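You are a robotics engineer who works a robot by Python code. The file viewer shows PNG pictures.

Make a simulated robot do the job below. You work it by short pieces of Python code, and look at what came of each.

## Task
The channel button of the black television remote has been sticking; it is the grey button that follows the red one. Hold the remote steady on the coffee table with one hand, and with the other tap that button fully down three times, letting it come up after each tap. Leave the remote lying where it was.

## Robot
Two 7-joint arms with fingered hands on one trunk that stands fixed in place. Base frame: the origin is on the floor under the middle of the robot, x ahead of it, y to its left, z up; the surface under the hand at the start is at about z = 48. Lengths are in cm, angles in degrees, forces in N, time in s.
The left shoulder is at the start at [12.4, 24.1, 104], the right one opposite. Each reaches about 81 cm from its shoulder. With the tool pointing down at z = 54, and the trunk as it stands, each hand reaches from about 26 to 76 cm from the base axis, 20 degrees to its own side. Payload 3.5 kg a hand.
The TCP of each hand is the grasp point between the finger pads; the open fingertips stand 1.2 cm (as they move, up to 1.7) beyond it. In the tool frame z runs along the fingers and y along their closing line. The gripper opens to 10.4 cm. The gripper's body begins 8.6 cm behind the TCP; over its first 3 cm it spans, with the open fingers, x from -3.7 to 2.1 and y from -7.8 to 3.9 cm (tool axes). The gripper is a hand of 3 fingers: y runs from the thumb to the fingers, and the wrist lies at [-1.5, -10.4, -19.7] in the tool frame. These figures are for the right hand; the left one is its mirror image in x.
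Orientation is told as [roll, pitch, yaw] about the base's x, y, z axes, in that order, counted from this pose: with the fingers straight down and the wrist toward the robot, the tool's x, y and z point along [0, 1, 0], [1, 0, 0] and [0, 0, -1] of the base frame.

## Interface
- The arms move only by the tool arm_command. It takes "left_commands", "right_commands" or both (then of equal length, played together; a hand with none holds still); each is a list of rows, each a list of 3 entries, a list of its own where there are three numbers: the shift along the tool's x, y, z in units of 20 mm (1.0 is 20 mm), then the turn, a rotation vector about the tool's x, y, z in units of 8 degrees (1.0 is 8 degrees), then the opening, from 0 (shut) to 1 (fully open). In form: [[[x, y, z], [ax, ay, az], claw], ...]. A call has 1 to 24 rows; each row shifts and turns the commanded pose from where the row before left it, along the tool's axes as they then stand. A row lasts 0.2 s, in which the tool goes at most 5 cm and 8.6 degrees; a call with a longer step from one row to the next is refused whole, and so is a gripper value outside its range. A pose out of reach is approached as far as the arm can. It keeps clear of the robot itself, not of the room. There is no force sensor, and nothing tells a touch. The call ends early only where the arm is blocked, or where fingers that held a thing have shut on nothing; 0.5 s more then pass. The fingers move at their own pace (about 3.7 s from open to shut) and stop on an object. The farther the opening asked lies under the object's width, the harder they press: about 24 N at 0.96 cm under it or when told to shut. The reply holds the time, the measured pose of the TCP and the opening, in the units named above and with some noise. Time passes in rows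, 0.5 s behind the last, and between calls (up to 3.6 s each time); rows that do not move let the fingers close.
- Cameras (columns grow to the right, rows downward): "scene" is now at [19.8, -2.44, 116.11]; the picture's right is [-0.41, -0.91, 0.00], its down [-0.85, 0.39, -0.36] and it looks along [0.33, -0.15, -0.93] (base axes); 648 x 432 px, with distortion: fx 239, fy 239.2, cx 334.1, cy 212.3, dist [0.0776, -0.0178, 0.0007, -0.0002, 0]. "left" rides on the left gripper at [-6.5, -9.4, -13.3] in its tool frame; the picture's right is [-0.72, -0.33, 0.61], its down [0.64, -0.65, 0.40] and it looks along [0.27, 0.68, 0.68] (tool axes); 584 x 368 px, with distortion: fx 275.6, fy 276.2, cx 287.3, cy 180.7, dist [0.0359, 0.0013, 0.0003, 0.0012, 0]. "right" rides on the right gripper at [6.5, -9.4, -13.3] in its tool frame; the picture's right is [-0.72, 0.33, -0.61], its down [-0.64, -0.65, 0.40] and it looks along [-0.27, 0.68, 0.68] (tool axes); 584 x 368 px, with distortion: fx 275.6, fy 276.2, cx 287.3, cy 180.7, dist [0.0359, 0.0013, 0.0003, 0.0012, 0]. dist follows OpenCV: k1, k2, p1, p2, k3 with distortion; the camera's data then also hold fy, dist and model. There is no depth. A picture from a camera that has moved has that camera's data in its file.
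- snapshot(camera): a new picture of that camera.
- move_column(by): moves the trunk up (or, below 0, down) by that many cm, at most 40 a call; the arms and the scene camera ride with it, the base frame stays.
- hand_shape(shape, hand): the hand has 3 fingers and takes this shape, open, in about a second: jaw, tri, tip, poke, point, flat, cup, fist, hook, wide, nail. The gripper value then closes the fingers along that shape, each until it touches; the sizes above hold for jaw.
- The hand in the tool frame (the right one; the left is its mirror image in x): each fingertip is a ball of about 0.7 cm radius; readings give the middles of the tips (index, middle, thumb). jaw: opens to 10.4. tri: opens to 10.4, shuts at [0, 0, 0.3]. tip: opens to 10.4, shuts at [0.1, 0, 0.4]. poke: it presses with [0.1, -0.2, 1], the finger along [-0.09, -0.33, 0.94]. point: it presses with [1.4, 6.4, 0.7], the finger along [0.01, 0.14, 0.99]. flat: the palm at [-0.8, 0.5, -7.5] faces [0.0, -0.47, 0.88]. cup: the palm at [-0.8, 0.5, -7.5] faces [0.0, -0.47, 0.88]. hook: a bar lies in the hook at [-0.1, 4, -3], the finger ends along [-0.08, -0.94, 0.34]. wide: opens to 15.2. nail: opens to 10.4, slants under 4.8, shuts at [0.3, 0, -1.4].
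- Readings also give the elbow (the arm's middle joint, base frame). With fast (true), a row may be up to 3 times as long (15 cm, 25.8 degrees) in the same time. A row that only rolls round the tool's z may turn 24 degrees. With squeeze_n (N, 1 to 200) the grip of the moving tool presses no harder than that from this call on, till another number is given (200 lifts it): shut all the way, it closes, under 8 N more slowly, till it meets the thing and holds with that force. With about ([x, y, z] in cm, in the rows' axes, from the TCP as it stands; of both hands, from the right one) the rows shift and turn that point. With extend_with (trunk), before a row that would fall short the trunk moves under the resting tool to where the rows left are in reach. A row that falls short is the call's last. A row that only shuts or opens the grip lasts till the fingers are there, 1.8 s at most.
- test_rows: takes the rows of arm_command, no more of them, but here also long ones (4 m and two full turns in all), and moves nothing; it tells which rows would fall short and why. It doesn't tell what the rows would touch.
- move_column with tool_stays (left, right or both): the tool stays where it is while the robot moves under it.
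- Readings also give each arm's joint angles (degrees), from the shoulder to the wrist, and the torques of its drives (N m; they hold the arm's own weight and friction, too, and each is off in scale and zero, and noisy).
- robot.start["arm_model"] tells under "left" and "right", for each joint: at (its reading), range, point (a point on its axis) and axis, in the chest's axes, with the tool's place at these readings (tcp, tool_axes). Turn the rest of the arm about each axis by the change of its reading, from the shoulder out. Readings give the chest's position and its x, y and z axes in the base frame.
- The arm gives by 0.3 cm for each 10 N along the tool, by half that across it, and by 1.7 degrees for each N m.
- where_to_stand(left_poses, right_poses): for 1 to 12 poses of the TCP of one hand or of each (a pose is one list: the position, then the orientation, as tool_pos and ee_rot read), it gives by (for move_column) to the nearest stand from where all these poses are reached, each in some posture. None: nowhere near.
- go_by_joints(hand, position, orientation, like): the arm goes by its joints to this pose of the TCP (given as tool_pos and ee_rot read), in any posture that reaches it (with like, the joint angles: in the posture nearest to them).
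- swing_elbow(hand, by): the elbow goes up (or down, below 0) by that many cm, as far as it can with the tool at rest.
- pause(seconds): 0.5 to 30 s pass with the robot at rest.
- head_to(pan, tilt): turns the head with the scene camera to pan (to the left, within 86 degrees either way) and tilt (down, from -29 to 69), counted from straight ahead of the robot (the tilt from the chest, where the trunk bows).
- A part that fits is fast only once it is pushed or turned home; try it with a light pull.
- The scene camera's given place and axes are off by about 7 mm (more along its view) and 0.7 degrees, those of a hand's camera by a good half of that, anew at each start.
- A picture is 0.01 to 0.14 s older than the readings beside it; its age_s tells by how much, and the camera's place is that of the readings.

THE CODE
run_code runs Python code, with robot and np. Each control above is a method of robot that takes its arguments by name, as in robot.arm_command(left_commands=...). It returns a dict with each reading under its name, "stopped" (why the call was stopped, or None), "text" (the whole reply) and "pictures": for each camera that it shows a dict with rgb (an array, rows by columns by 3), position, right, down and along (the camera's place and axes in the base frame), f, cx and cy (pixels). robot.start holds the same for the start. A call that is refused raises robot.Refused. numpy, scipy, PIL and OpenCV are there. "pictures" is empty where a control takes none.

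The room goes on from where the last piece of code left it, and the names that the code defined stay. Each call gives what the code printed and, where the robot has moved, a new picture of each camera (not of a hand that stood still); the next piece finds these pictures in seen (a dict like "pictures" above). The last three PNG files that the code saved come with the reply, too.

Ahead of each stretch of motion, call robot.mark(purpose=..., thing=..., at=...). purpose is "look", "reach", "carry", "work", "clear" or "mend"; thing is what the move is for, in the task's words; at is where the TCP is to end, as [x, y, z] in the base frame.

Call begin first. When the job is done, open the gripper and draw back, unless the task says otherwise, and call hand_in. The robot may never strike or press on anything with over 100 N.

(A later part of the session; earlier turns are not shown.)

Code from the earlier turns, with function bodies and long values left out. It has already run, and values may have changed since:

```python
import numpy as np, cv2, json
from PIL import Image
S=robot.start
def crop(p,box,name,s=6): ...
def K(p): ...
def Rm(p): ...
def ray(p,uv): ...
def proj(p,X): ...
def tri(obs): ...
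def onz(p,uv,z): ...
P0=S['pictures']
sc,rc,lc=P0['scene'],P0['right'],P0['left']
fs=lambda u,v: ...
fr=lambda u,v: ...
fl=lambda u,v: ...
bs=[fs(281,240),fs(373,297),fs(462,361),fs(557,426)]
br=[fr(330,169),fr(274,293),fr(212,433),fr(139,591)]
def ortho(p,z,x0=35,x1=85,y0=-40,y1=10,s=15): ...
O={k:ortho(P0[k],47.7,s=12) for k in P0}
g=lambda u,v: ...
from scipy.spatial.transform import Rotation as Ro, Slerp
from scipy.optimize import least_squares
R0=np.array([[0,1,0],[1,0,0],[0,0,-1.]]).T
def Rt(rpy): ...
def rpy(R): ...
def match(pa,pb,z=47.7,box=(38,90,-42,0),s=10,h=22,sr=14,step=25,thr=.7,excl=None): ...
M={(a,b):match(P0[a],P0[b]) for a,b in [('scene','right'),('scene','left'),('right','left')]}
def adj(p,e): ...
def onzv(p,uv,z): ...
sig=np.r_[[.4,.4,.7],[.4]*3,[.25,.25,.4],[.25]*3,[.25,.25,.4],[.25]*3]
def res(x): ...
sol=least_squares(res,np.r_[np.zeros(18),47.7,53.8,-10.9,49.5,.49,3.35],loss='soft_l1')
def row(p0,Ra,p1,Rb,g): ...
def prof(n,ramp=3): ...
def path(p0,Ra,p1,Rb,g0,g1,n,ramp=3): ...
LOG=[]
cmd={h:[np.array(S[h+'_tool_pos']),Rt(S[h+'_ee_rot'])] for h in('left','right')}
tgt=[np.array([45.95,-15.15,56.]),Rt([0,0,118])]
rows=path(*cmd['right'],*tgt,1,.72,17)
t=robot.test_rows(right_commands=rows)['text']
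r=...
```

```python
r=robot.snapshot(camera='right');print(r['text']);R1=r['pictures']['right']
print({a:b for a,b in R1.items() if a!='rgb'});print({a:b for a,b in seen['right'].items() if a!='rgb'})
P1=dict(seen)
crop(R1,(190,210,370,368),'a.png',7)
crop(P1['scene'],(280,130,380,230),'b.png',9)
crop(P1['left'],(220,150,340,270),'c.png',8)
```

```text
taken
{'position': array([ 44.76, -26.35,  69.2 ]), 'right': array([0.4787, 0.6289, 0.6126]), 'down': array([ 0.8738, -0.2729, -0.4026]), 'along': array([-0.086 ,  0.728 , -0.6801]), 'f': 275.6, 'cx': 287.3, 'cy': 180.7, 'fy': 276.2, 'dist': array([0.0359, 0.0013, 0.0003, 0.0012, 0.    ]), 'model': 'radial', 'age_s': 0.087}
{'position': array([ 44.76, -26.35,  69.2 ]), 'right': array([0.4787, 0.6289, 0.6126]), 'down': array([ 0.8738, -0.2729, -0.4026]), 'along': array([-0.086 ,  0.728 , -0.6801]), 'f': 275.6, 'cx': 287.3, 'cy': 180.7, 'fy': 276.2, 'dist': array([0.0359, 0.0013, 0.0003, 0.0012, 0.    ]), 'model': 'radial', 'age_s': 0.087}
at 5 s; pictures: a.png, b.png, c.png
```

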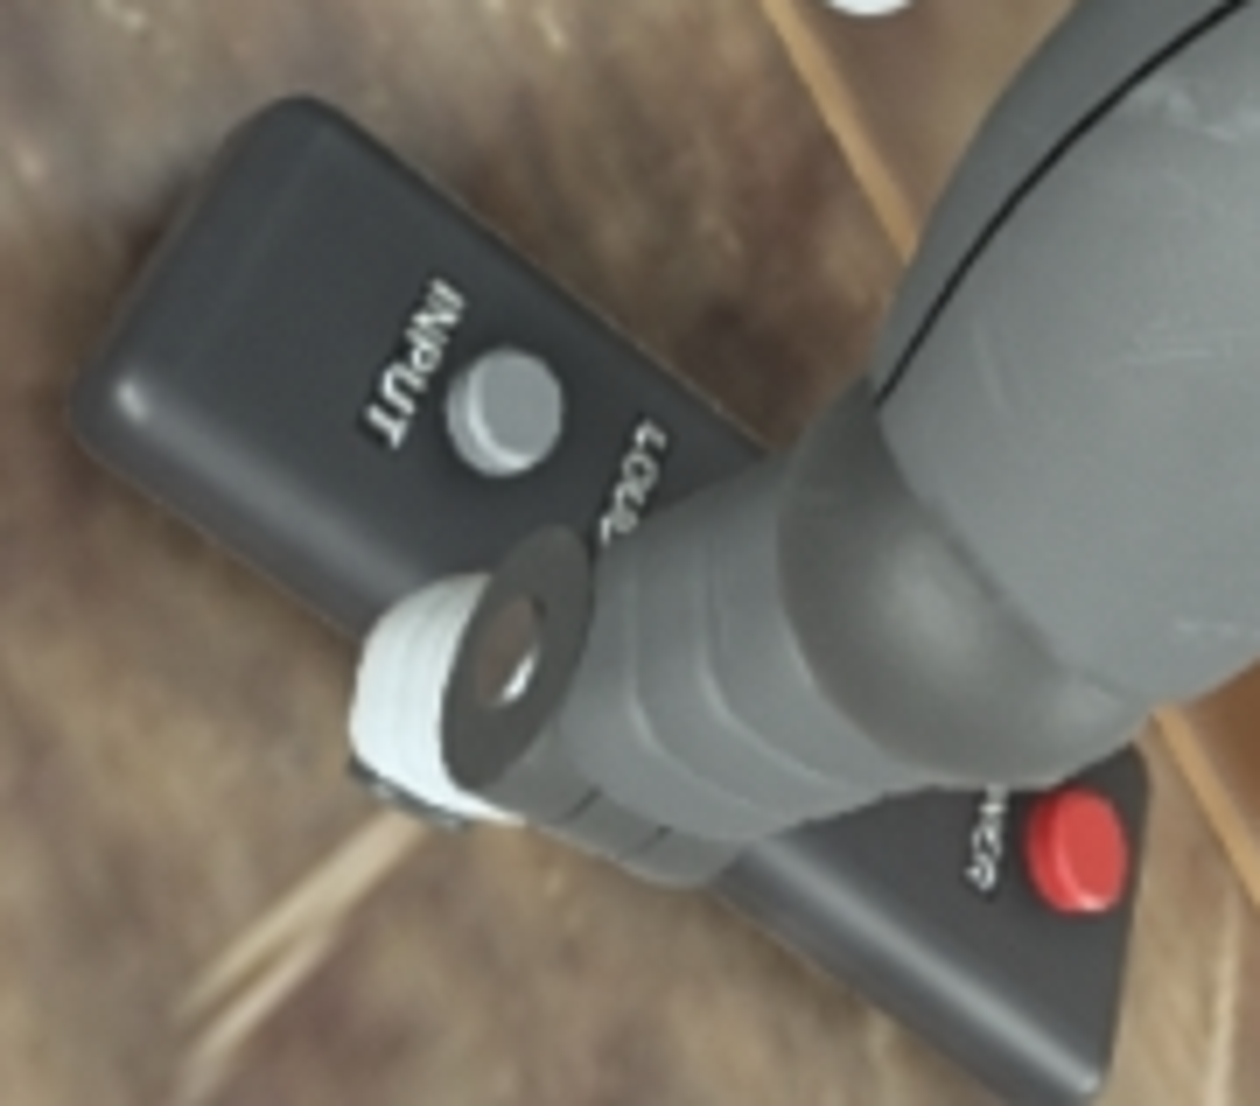

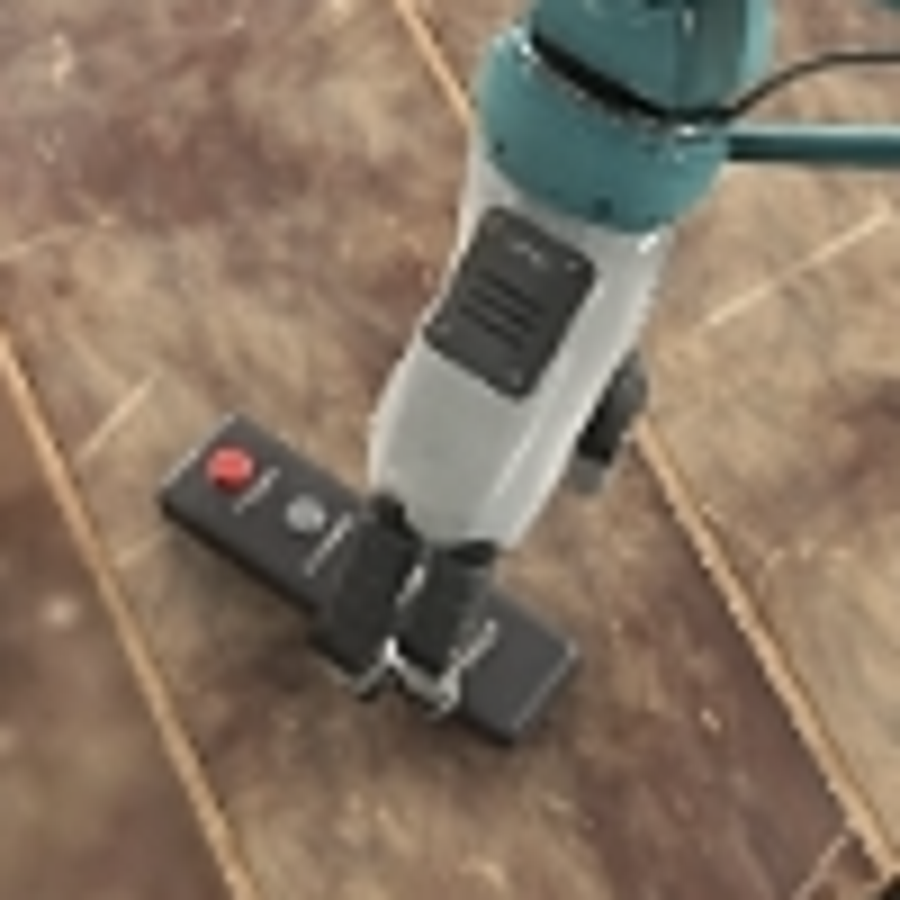

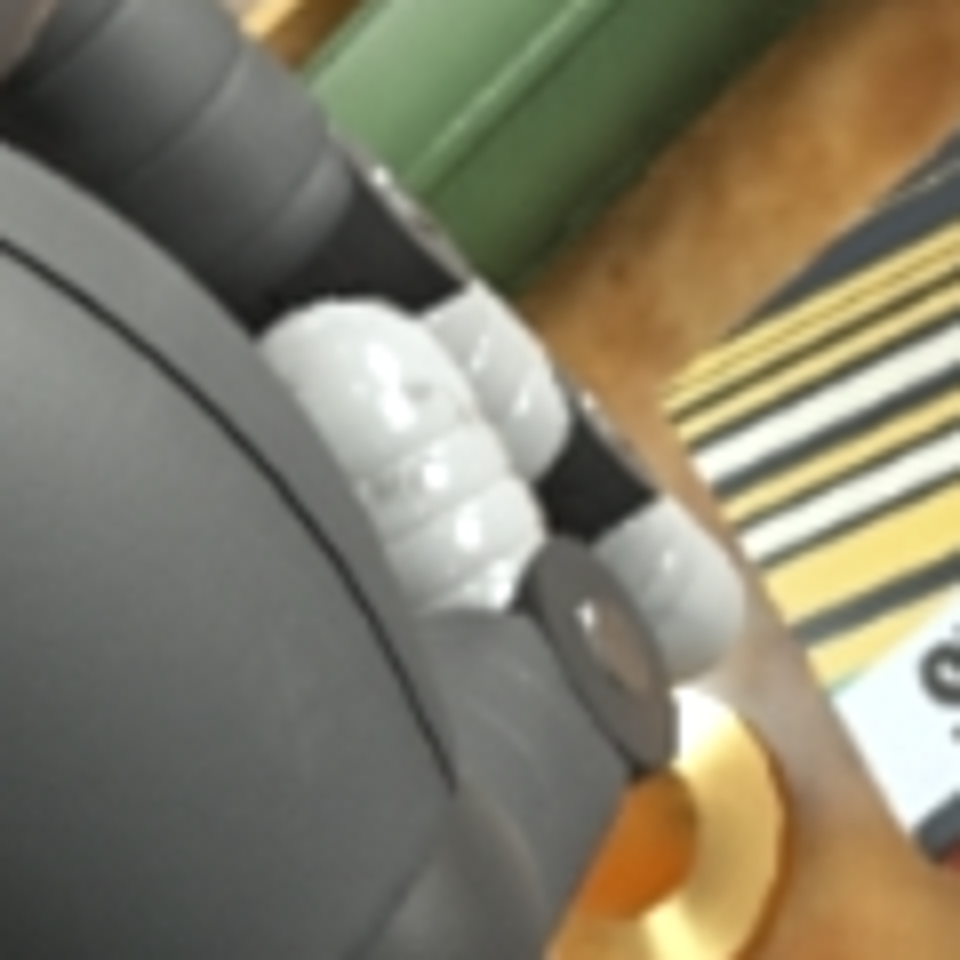

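```python
V={'s0':('scene',sc),'r0':('right',rc),'l0':('left',lc),'r1':('right',R1)}
MM={('s0','r0'):M[('scene','right')],('s0','l0'):M[('scene','left')],('r0','l0'):M[('right','left')]}
MM[('r0','r1')]=match(rc,R1,z=47.9,box=(32,66,-36,4),step=12,h=16,thr=.75)
MM[('s0','r1')]=match(sc,R1,z=47.9,box=(32,66,-36,4),step=20,thr=.7)
print({k:len(v) for k,v in MM.items()})
f1=lambda u,v:(190+u/7-.5,210+v/7-.5)
BO=[('s0',i,bs[i],.3) for i in range(4)]+[('r0',i,br[i],.4) for i in range(4)]+[('l0',0,fl(465,324),.4),('r1',3,f1(517,403),.5),('r1',0,f1(1092,848),.5)]
ci={'scene':0,'right':1,'left':2}
def cams(x): return {k:adj(p,x[6*ci[c]:6*ci[c]+6]) for k,(c,p) in V.items()}
def btn(x): return np.array([x[19:22]+(1-i)*x[23]*np.array([np.cos(x[22]),np.sin(x[22]),0]) for i in range(4)])
def res(x):
    C=cams(x);r=[x[:18]/sig,[(x[18]-48)/.5]]
    for (a,b),m in MM.items():
        if not len(m): continue
        m=np.array(m);e=(onzv(C[a],m[:,0],x[18])-onzv(C[b],m[:,1],x[18]))[:,:2].ravel()/.07
        r.append(np.sign(e)*np.sqrt(np.log1p(e*e)))
    B=btn(x)
    r+=[(proj(C[v],B[i])[0]-uv)/s for v,i,uv,s in BO]
    return np.concatenate(r)
sol=least_squares(res,sol.x);x=sol.x
print(x.round(2));print(np.sqrt(np.diag(np.linalg.inv(sol.jac.T@sol.jac))).round(2), np.std(sol.fun),sol.fun[-22:].round(1))
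print(btn(x).round(2));print(tri([(rc,br[3]),(R1,f1(517,403))]),tri([(rc,br[0]),(R1,f1(1092,848))]))
C=cams(x)
ims=[]
for k in('s0','r0','r1'):
    im=ortho(C[k],x[21]-.9,40,62,-22,-4,s=35).copy()
    u=np.array([np.cos(x[22]),np.sin(x[22])]);w=np.array([-u[1],u[0]]);c=x[19:21]
    px=lambda q:(int((-4-q[1])*35),int((62-q[0])*35))
    cv2.polylines(im,[np.array([px(c+a*u+b*w) for a,b in[(4.8,2.2),(4.8,-2.2),(-10.6,-2.2),(-10.6,2.2)]])],True,(0,255,0),1)
    ims.append(im)
Image.fromarray(np.hstack(ims)).save('a.png')
```

```text
{('s0', 'r0'): 152, ('s0', 'l0'): 64, ('r0', 'l0'): 51, ('r0', 'r1'): 2, ('s0', 'r1'): 24}
[  0.35   0.43   0.38   0.31  -0.24   0.63  -0.33  -0.17  -0.17   0.24   0.07   0.03  -0.24   0.46  -1.02  -0.14   0.34   0.21  47.85  53.24 -10.79  50.55
   0.49   3.22]
[0.14 0.14 0.26 0.12 0.11 0.15 0.12 0.09 0.14 0.11 0.12 0.12 0.16 0.12 0.16 0.14 0.14 0.14 0.24 0.06 0.07 0.23 0.   0.02] 0.4320683757428106 [ 0.1 -0.6 -0.6  0.8  0.   0.5 -0.7  0.1  0.1 -0.9  0.4 -0.3 -0.2 -0.1 -0.1  0.5  0.7  0.5  0.   0.5 -0.2  0.3]
[[ 56.08  -9.28  50.55]
 [ 53.24 -10.79  50.55]
 [ 50.4  -12.29  50.55]
 [ 47.55 -13.8   50.55]]
(array([ 47.48, -14.48,  51.73]), [0.23, 0.23]) (array([ 55.43, -10.36,  51.92]), [0.14, 0.14])
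at 5 s; pictures: a.png
```

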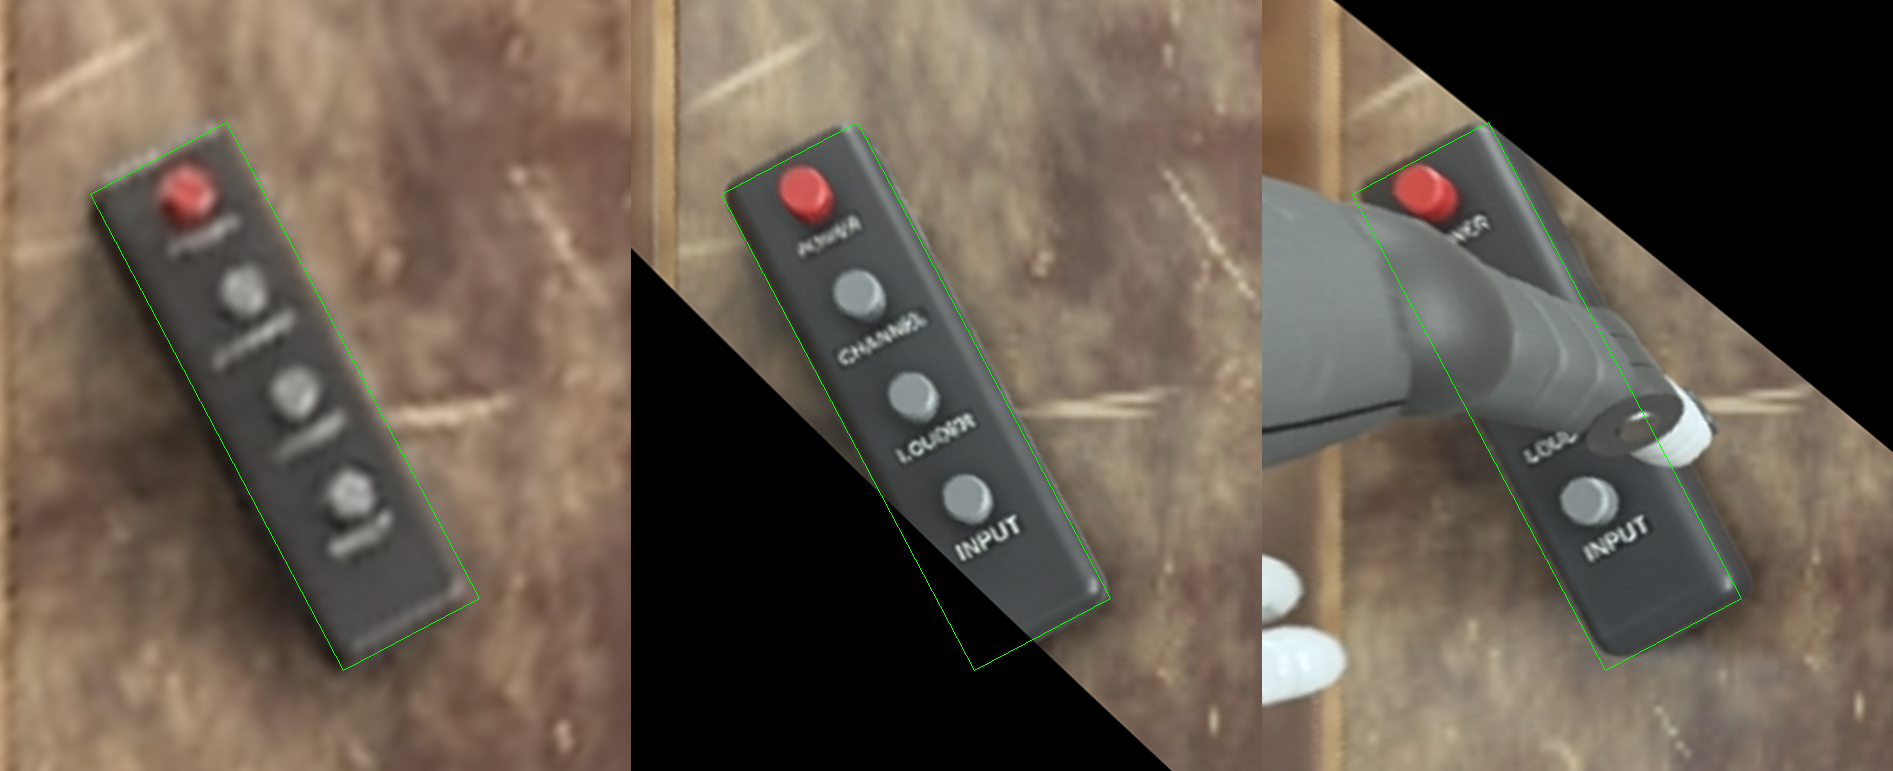

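```python
ims=[ortho(C[k],x[18],34,66,-30,-2,s=20) for k in('s0','r0','r1')]
Image.fromarray(np.hstack(ims)).save('a.png')
def tipimg(p,pa,rd,h,box,s=5):
    im=np.array(Image.fromarray(p['rgb']).crop(box).resize(((box[2]-box[0])*s,(box[3]-box[1])*s),Image.BICUBIC))
    T=np.array(rd[h+'_tool_pos'])+np.array(rd[h+'_fingertips'])@Rt(rd[h+'_ee_rot']).T
    for q,col in((p,(255,0,0)),(pa,(0,255,0))):
        for t in T:
            d=t-q['position'];d/=np.linalg.norm(d);a=np.cross(d,[0,0,1]);a/=np.linalg.norm(a);b=np.cross(d,a)
            pts=proj(q,[t+.7*(a*np.cos(f)+b*np.sin(f)) for f in np.linspace(0,6.28,30)])
            cv2.polylines(im,[((pts+.5-box[:2])*s).astype(np.int32)],True,col,1)
    return im
Image.fromarray(np.hstack([tipimg(rc,C['r0'],S,'right',(215,150,350,368)),tipimg(R1,C['r1'],LOG[-1],'right',(215,150,350,368))])).save('b.png')
Image.fromarray(np.hstack([tipimg(lc,C['l0'],S,'left',(235,135,370,353)),tipimg(P1['left'],adj(P1['left'],x[12:18]),LOG[-1],'left',(235,135,370,353))])).save('c.png')
```

```text
at 5 s; pictures: a.png, b.png, c.png
```

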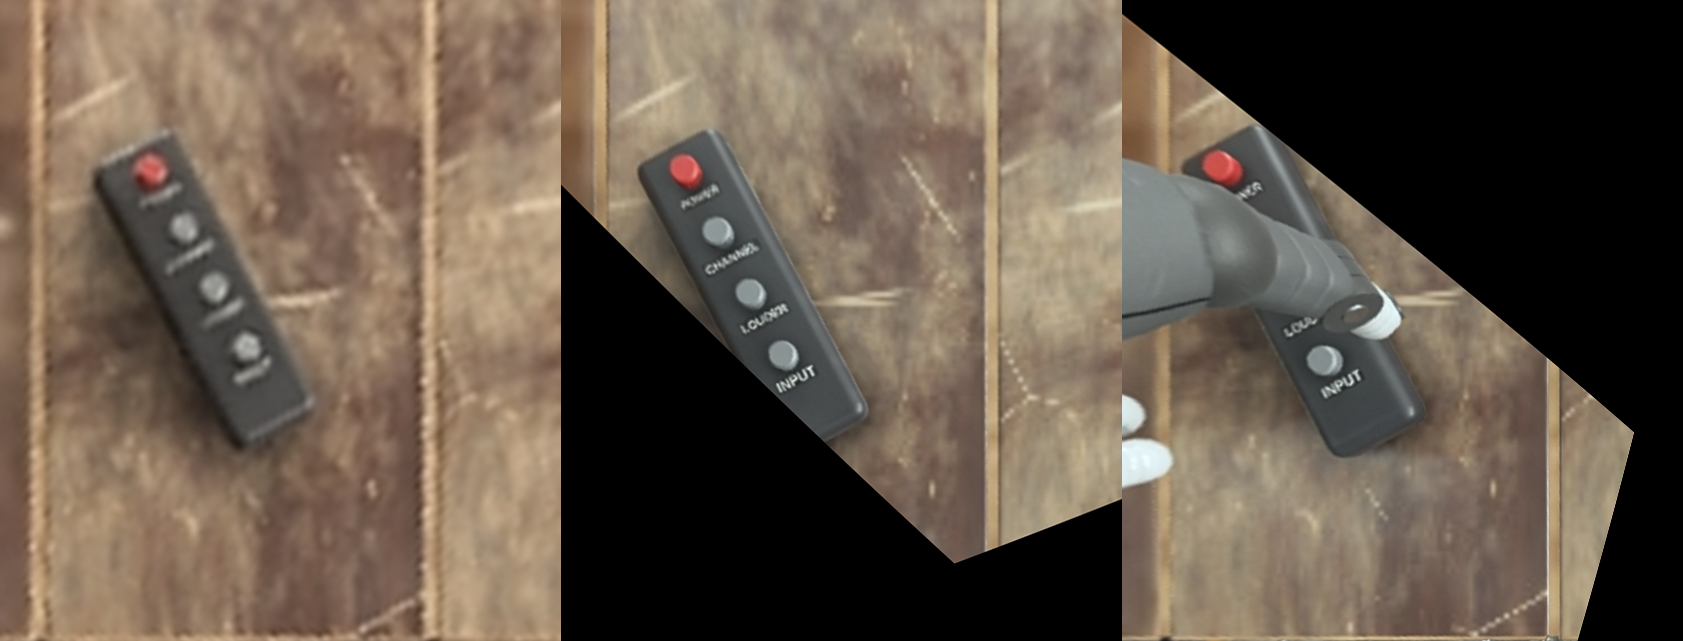

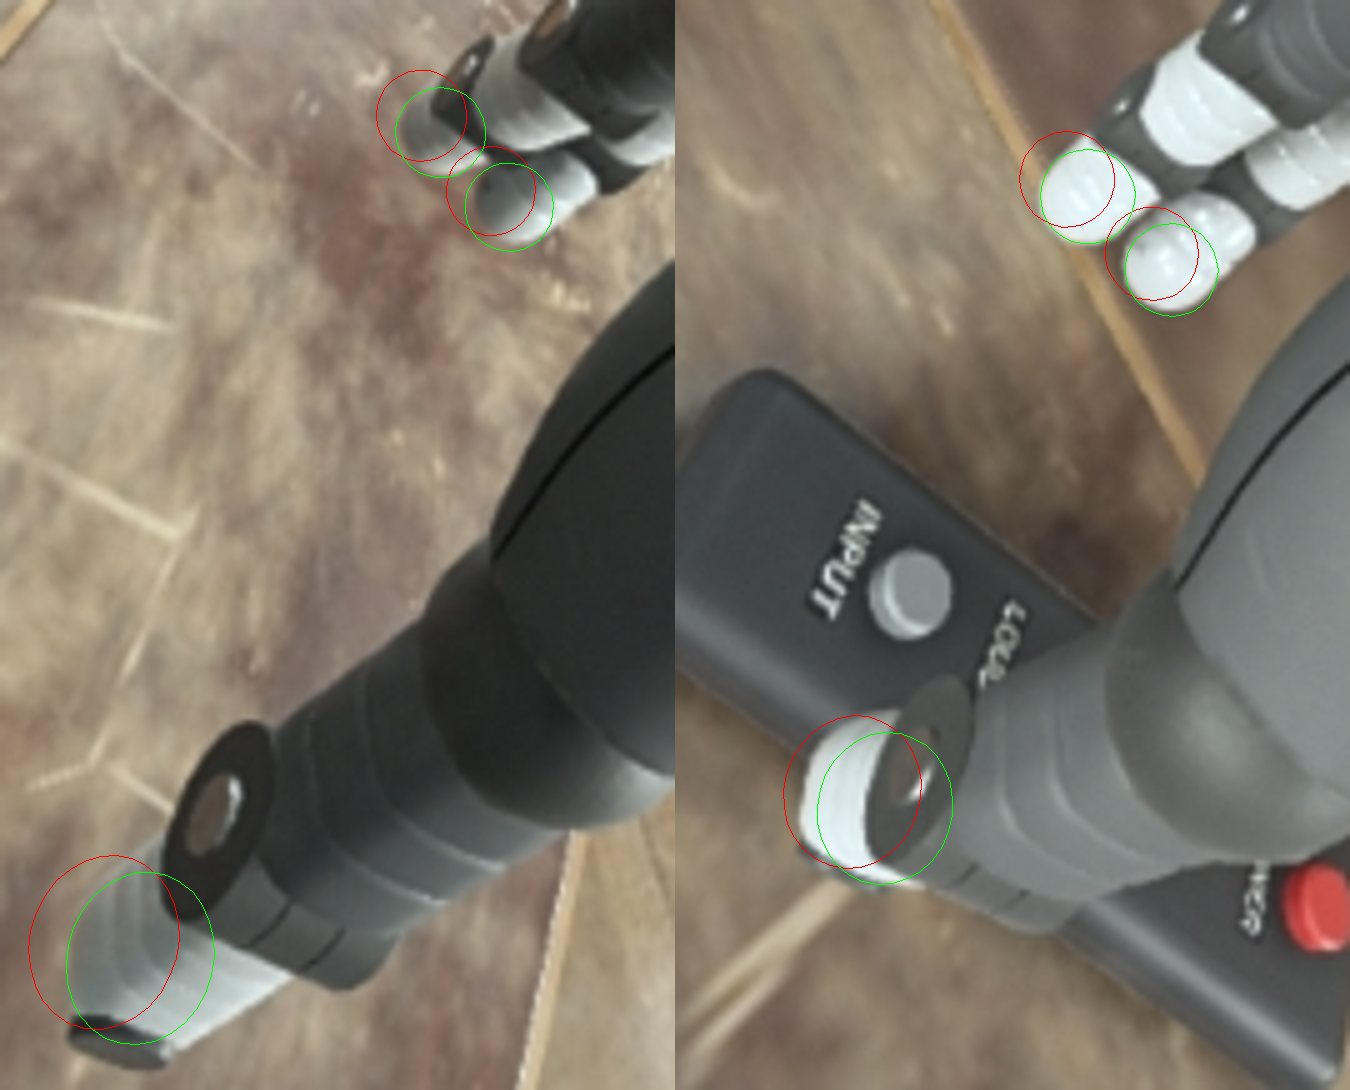

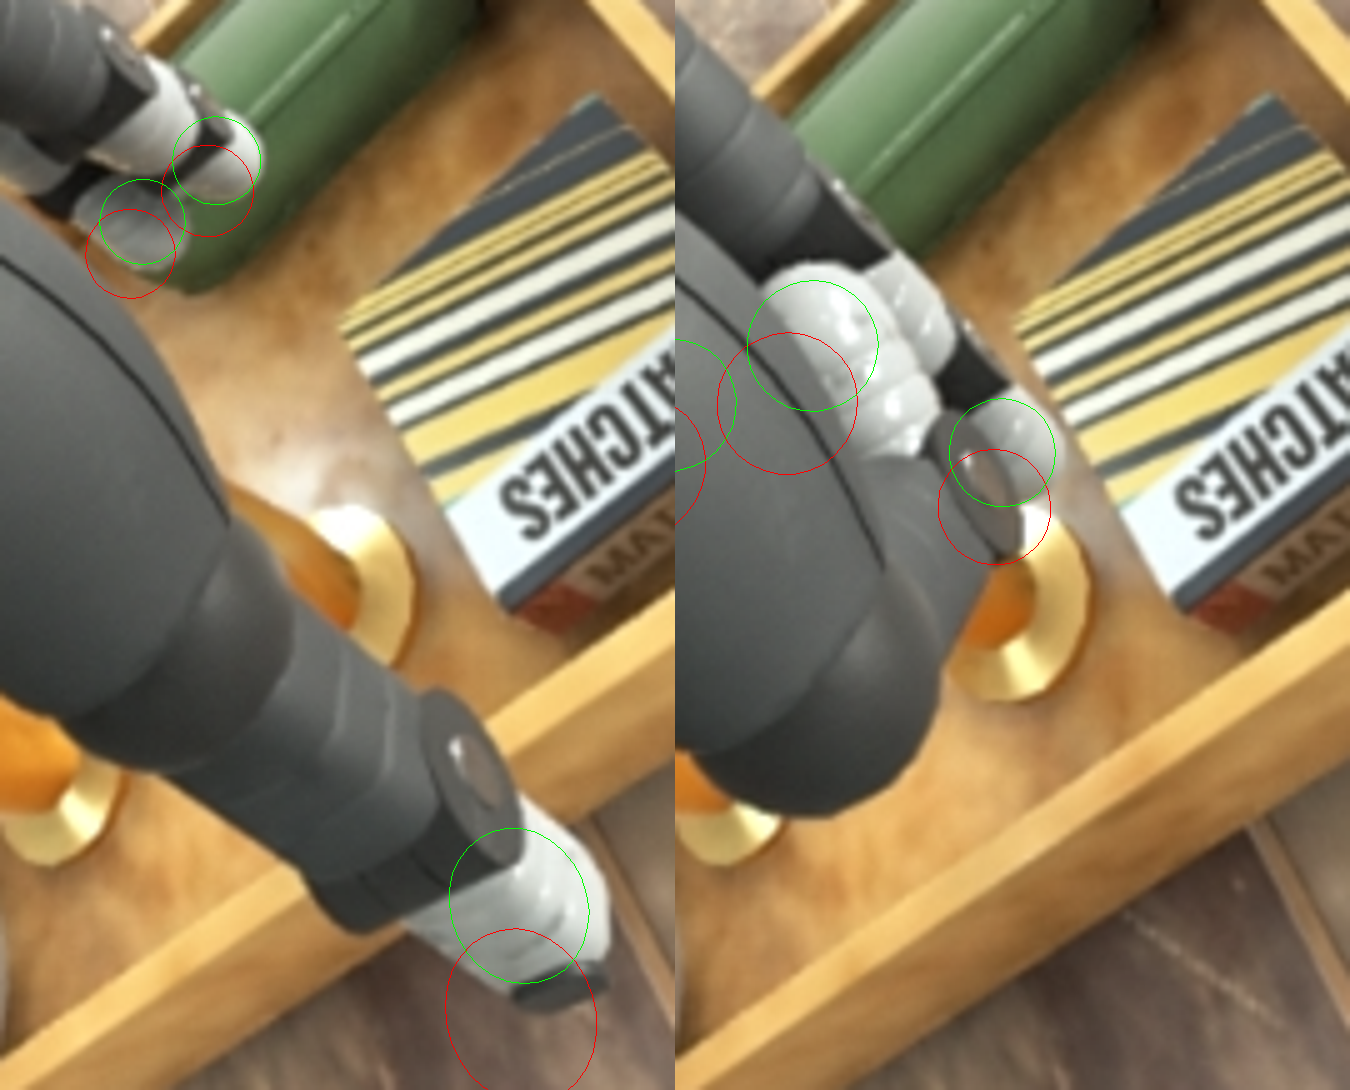

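```python
d=np.array([45.62,-14.83,49.5])-np.array([46.1,-15.05,55.95])
tgt=[cmd['right'][0]+d,Rt([0,0,118])]
rows=path(*cmd['right'],*tgt,.72,.58,6,2)
robot.mark(purpose='reach',thing='black television remote',at=[45.62,-14.83,49.5])
rows+=[[[0,0,0],[0,0,0],.25]]
r=robot.arm_command(right_commands=rows,squeeze_n=12);cmd['right']=tgt;print(r['text']);LOG.append(r)
```

```text
time: 8.0
left_tool_pos: [56.16, 7.54, 70.96]
left_ee_rot: [-0.1, -0.1, 0.0]
left_gripper_width: 0.0
left_shape: poke
left_fingertips: [[-0.2, 0.0, 0.25], [0.9, -0.36, -4.73], [-0.6, -0.45, -4.05]]
left_joint angles: [87.2, 28.2, -92.6, 107.3, 32.7, -79.5, 86.3]
left_joint torques: [8.12, 0.67, 7.15, 2.42, -0.39, 0.07, -0.01]
left_elbow: [38.69, 35.57, 94.27]
right_tool_pos: [45.54, -15.04, 49.57]
right_ee_rot: [-0.1, 0.3, 118.1]
right_gripper_width: 4.13
right_shape: jaw
right_fingertips: [[0.56, 2.8, 0.42], [-1.13, 2.73, 0.46], [0.03, -2.76, 0.27]]
right_joint angles: [53.6, 27.2, -65.7, 62.7, 89.7, -67.7, -100.4]
right_joint torques: [12.17, 0.51, 4.1, 3.54, 0.27, -0.22, 0.07]
right_elbow: [30.14, -35.74, 82.19]
right joints allow a turn about the tool's z of: [150.0, -100.0]
trunk travel left (down, up): [-14.0, 61.4]
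chest position: [10.4, 0.01, 104.59]
chest axes: [[0.9571, 0.0, -0.2899], [0.0, 1.0, 0.0], [0.2899, 0.0, 0.9571]]
head pan, tilt: [-24.4, 68.8]
at 8 s; pictures: scene, right
```

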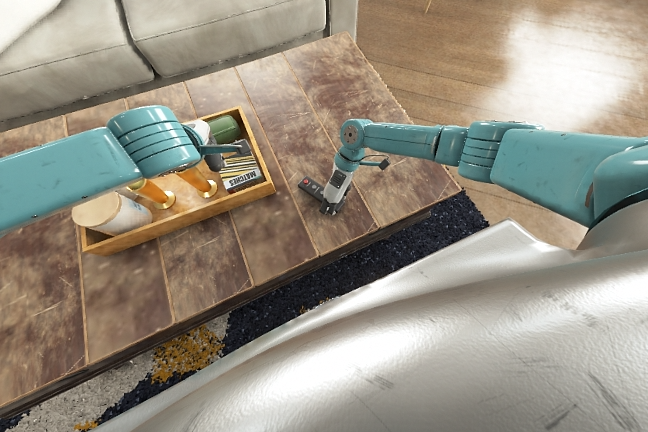

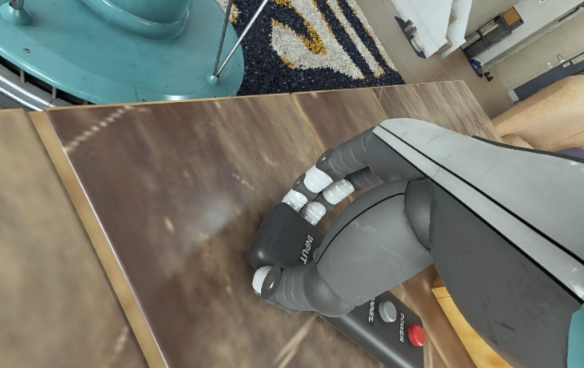

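```python
P2=dict(seen);R2=P2['right']
crop(R2,(350,280,440,368),'a.png',11)
crop(P2['scene'],(280,160,370,230),'b.png',11)
c2=adj(R2,x[6:12]);print(R2['position'],(proj(c2,btn(x))+.5-[350,280])*11)
fd=np.array([.09,-.33,.94]);fd/=np.linalg.norm(fd);ax=np.cross(fd,[0,0,1]);Rmin=Ro.from_rotvec(ax/np.linalg.norm(ax)*np.arccos(fd[2])).as_matrix()
RL=Rt([0,0,-58])@Rmin;print(rpy(RL),RL@fd)
tipL=np.array([-.2,0,.25])
def tcpL(pt): return np.array(pt)+[0,0,.7]-RL@tipL
hov=tcpL([53.24,-10.79,52.5]);low=tcpL([53.24,-10.79,49])
print(hov,'cam',hov+RL@[-6.5,-9.4,-13.3],'wrist',hov+RL@[1.5,-10.4,-19.7])
rows=path(*cmd['left'],hov,RL,1,1,12)
print(robot.test_rows(left_commands=rows+[row(hov,RL,low,RL,1)])['text'])
```

```text
[ 44.23 -26.46  62.88] [[ 742.27367629  588.20251691]
 [ 425.72761749  319.21592188]
 [  85.4774952    30.65378907]
 [-282.88070634 -281.06510095]]
[ -5.46909497 -19.26276941 -57.07120505] [ 0. -0. -1.]
[ 53.38589371 -10.60519128  53.41693493] cam [41.7098326  -2.14770015 63.39894078] wrist [47.3870876   4.85818362 68.36345165]
every row is in reach
left fingertips at the last pose, as now bent (base frame): [[53.3, -10.9, 49.6], [53.5, -8.4, 54.0], [52.3, -9.4, 53.6]]
at 8 s; pictures: scene, a.png, b.png
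```

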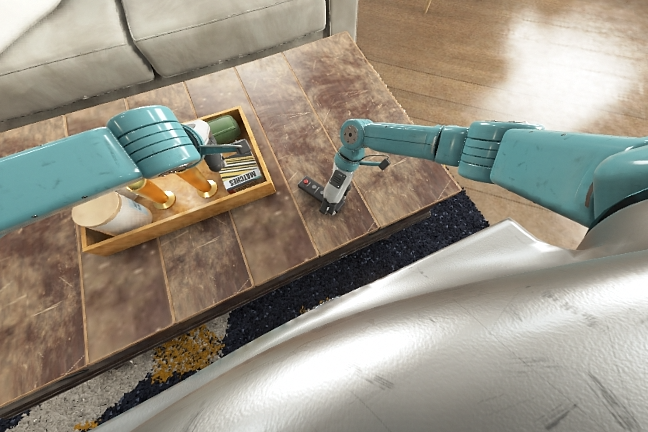

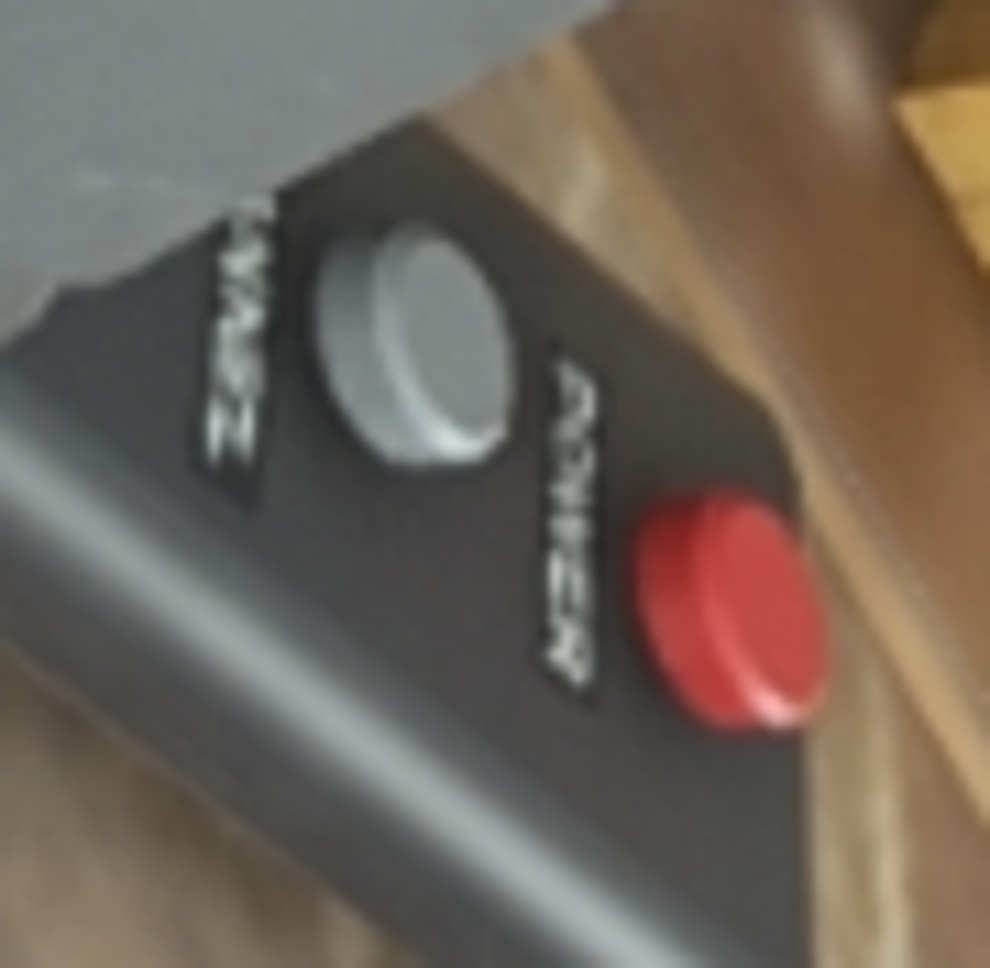

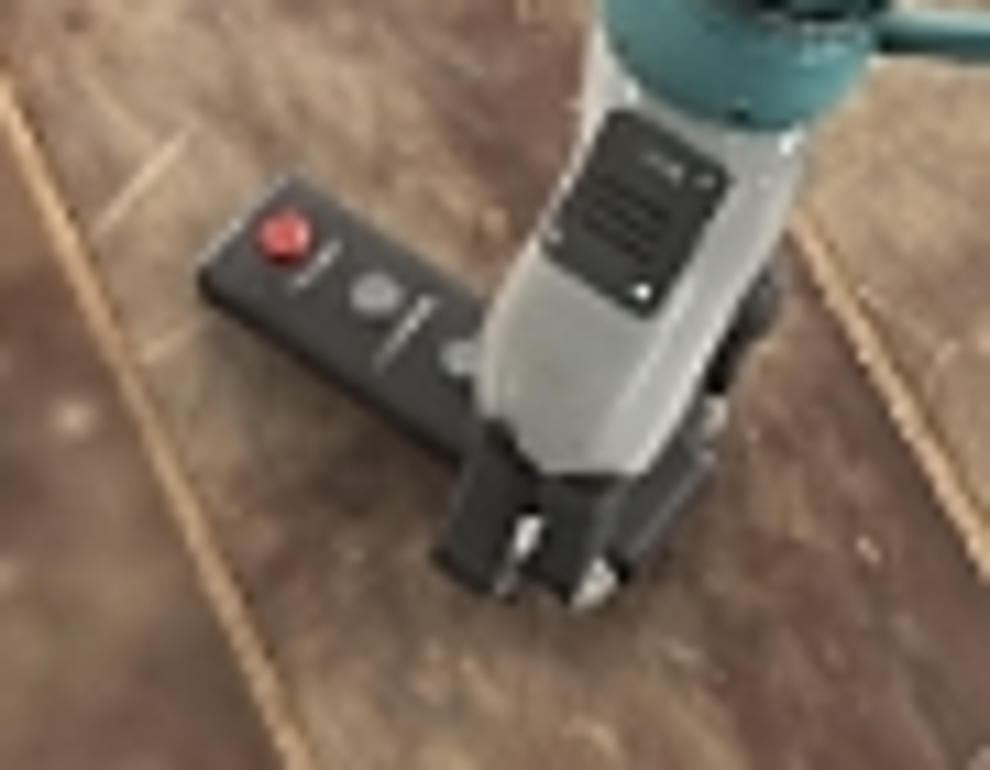

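```python
f2=lambda u,v:(350+u/11-.5,280+v/11-.5)
print(tri([(c2,f2(450,335)),(C['s0'],fs(376,293))]),onz(c2,f2(450,335),50.55),onz(C['s0'],fs(376,293),50.55))
hov=tcpL([53.28,-10.9,52.0])
rows=path(*cmd['left'],hov,RL,1,1,13)
robot.mark(purpose='reach',thing='channel button',at=hov.round(2).tolist())
r=robot.arm_command(left_commands=rows);cmd['left']=[hov,RL];print(r['text']);LOG.append(r)
```

```text
(array([ 53.25, -10.96,  50.79]), [0.0, 0.0]) [ 53.44 -10.65  50.55] [ 53.38 -11.    50.55]
time: 11.0
left_tool_pos: [53.65, -10.8, 52.83]
left_ee_rot: [-5.7, -19.5, -57.1]
left_gripper_width: 0.0
left_shape: poke
left_fingertips: [[-0.2, 0.0, 0.25], [0.9, -0.36, -4.73], [-0.6, -0.45, -4.05]]
left_joint angles: [66.5, 4.9, -101.9, 54.9, 1.1, -0.6, 66.8]
left_joint torques: [7.58, -1.43, 5.27, 3.14, 0.09, 0.4, 0.08]
left_elbow: [35.29, 24.02, 84.0]
right_tool_pos: [45.55, -15.04, 49.57]
right_ee_rot: [-0.1, 0.3, 118.1]
right_gripper_width: 4.1
right_shape: jaw
right_fingertips: [[0.59, 2.64, 0.45], [-1.13, 2.73, 0.46], [0.02, -2.82, 0.39]]
right_joint angles: [53.6, 27.1, -65.7, 62.5, 89.7, -67.7, -100.5]
right_joint torques: [12.13, 0.68, 3.96, 3.68, 0.27, -0.23, 0.05]
right_elbow: [30.25, -35.67, 82.31]
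left joints allow a turn about the tool's z of: [30.0, -90.0]
trunk travel left (down, up): [-14.0, 61.4]
chest position: [10.38, 0.01, 104.64]
chest axes: [[0.9572, 0.0, -0.2893], [0.0, 1.0, 0.0001], [0.2893, 0.0, 0.9572]]
head pan, tilt: [-24.4, 68.8]
at 11 s; pictures: scene, left
```

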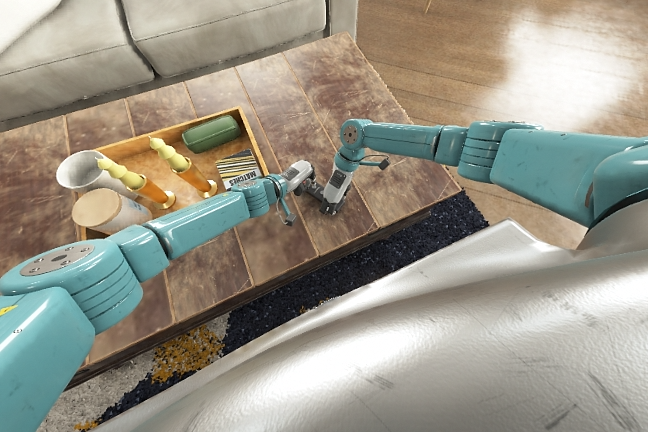

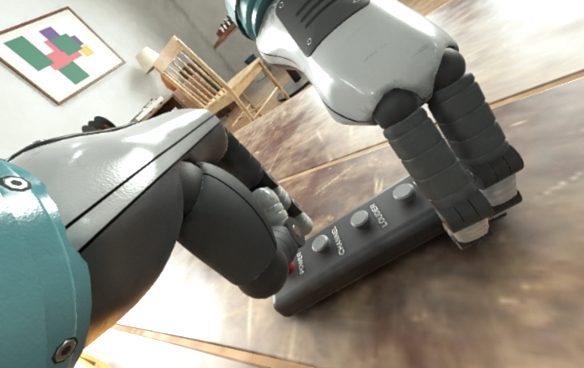

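```python
def look(tag=None):
    L=robot.snapshot(camera='left')['pictures']['left'];R=robot.snapshot(camera='right')['pictures']['right']
    a=Image.fromarray(L['rgb']).crop((275,195,355,275)).resize((880,880),Image.BICUBIC)
    b=Image.fromarray(R['rgb']).crop((360,265,440,345)).resize((880,880),Image.BICUBIC)
    Image.fromarray(np.hstack([a,b])).save((tag or 'a')+'.png');return L,R
L3,R3=look()
crop(R3,(340,230,480,368),'b.png',7)
cl,cr=adj(L3,x[12:18]),adj(R3,x[6:12])
T=np.array(r['left_tool_pos'])+Rt(r['left_ee_rot'])@tipL
print(T,(proj(cl,[T,[53.3,-10.9,50.6]])+.5-[275,195])*11,(proj(cr,[T,[53.3,-10.9,50.6]])+.5-[360,265])*11+[880,0])
```

```text
[ 53.50356168 -10.98573873  52.61422942] [[278.59302586 303.36882202]
 [489.52306597 498.7543735 ]] [[1518.22641601  515.14124813]
 [1198.86926081  501.08343292]]
at 11 s; pictures: a.png, b.png
```

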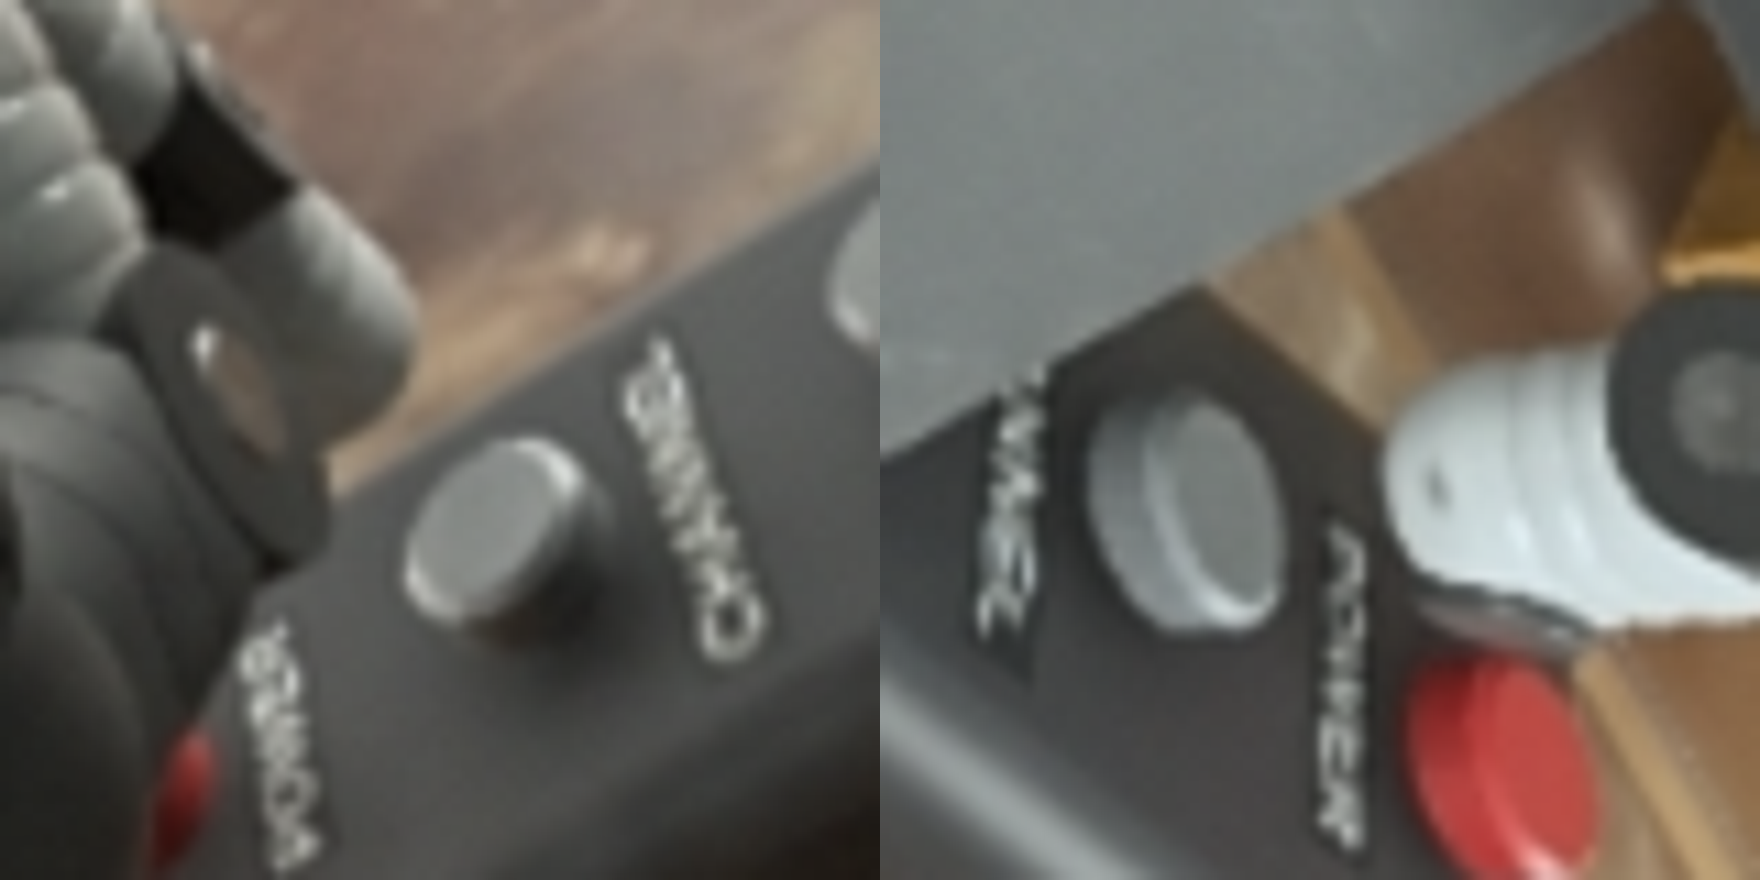

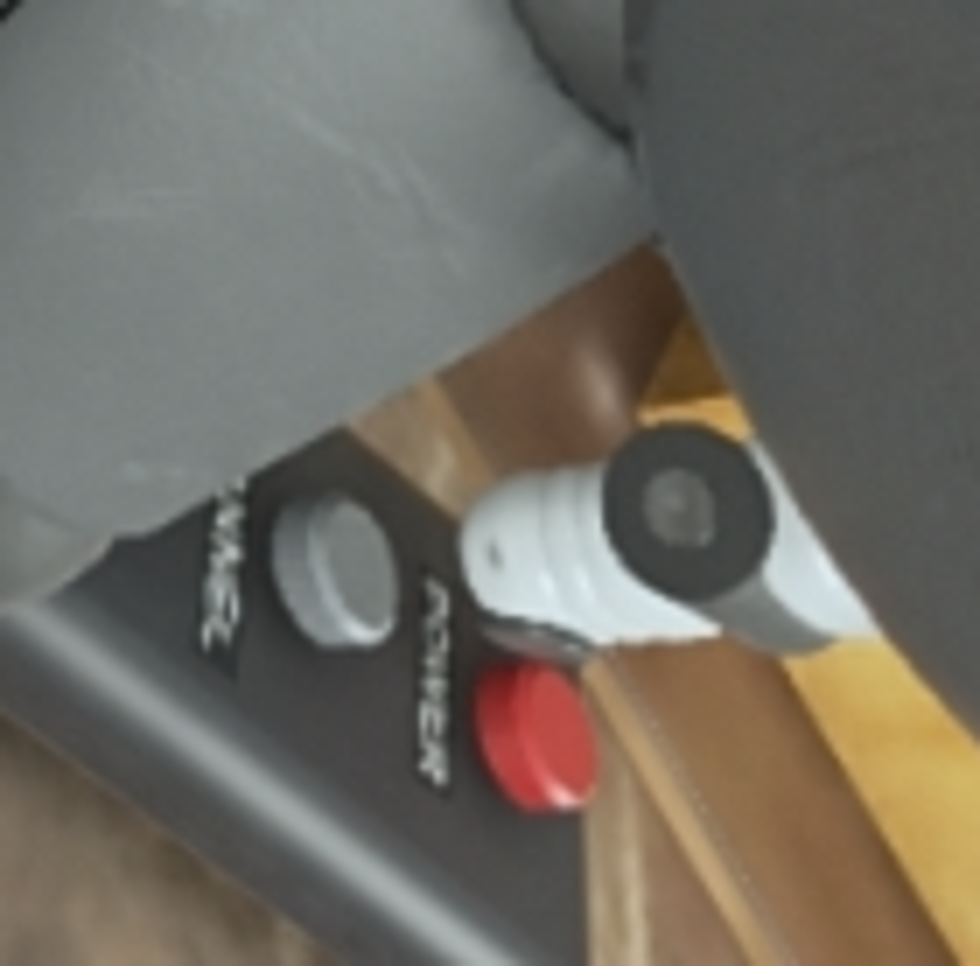

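```python
gl=lambda u,v:(275+u/11-.5,195+v/11-.5);gr=lambda u,v:(360+(u-880)/11-.5,265+v/11-.5)
Bt=tri([(cl,gl(487,525)),(cr,gr(1222,502))]);Tp=tri([(cl,gl(298,318)),(cr,gr(1512,485))]);print(Bt,Tp,Bt[0]-Tp[0])
for dz in(0,-.2,-.3,-.4,-.5): print(dz,(proj(cr,Bt[0]+[0,0,dz])+.5-[360,265])*11+[880,0])
AM=S['arm_model']
def fk(rd,h):
    m=AM[h];q=np.radians(np.array(rd[h+'_joint angles'])-m['at']);R=np.eye(3);t=np.zeros(3);P=[];A=[]
    for p,a,qq in zip(np.array(m['point']),np.array(m['axis']),q):
        P.append(R@p+t);A.append(R@a);Q=Ro.from_rotvec(a*qq).as_matrix();t=R@(p-Q@p)+t;R=R@Q
    tcp=R@m['tcp']+t;Cx=np.array(rd['chest axes']).T
    J=np.array([Cx@np.cross(a,tcp-p) for p,a in zip(P,A)])/100
    return Cx@tcp+rd['chest position'],J
print(fk(r,'left'))
```

```text
(array([ 53.36, -10.74,  50.59]), [0.07, 0.07]) (array([ 53.37, -10.88,  52.59]), [0.03, 0.03]) [-0.01  0.14 -2.  ]
0 [[1211.74283048  494.40631835]]
-0.2 [[1184.09129099  497.0761228 ]]
-0.3 [[1170.41748988  498.39970331]]
-0.4 [[1156.84344598  499.71582339]]
-0.5 [[1143.36801606  501.02454761]]
(array([ 53.48237949, -10.78542906,  52.84475513]), array([[ 0.51215565,  0.        ,  0.41187979],
       [ 0.26570351,  0.64543634, -0.22535635],
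       [ 0.26832018, -0.12364592,  0.29987458],
       [-0.31848908, -0.33728   ,  0.18586453],
       [-0.02648561, -0.02389659,  0.01438971],
       [-0.14212778, -0.1415571 ,  0.09119291],
       [-0.02482555, -0.02467315,  0.01587975]]))
at 11 s; pictures: none, as the robot has not moved
```

```python
def lrows(ds):
    return [[(RL.T@np.array(d,float)/2).tolist(),[0,0,0],1.] for d in ds]
def lmove(ds):
    r=robot.arm_command(left_commands=lrows(ds));cmd['left'][0]=cmd['left'][0]+np.sum(ds,0);LOG.append(r)
    p,J=fk(r,'left');F=np.linalg.lstsq(J,np.array(r['left_joint torques'])-H0['left_joint torques'],rcond=None)[0]
    print('stopped',r['stopped'],'cmd',cmd['left'][0].round(2),'pos',r['left_tool_pos'],r['left_ee_rot'],'fk',p.round(2),'tip',r['left_fingertips'][0],'tq',r['left_joint torques'],'F',F.round(1),'right',r['right_tool_pos'],r['right_gripper_width'])
    return r
H0=r
robot.mark(purpose='work',thing='channel button',at=[53.5,-10.65,50.9])
r=lmove([[0,.1,-.8],[0,0,-.6],[0,0,-.4],[0,0,-.2]])
L4,R4=look()
```

```text
stopped None cmd [ 53.43 -10.62  50.92] pos [53.67, -10.7, 51.13] [-5.7, -19.7, -56.9] fk [ 53.67 -10.7   51.15] tip [-0.29, -0.02, 0.19] tq [5.42, -0.63, 1.55, 0.71, -0.08, -0.44, -0.2] F [  4.7  -5.  -13.6] right [45.52, -15.03, 49.54] 4.09
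at 12 s; pictures: scene, left, a.png
```

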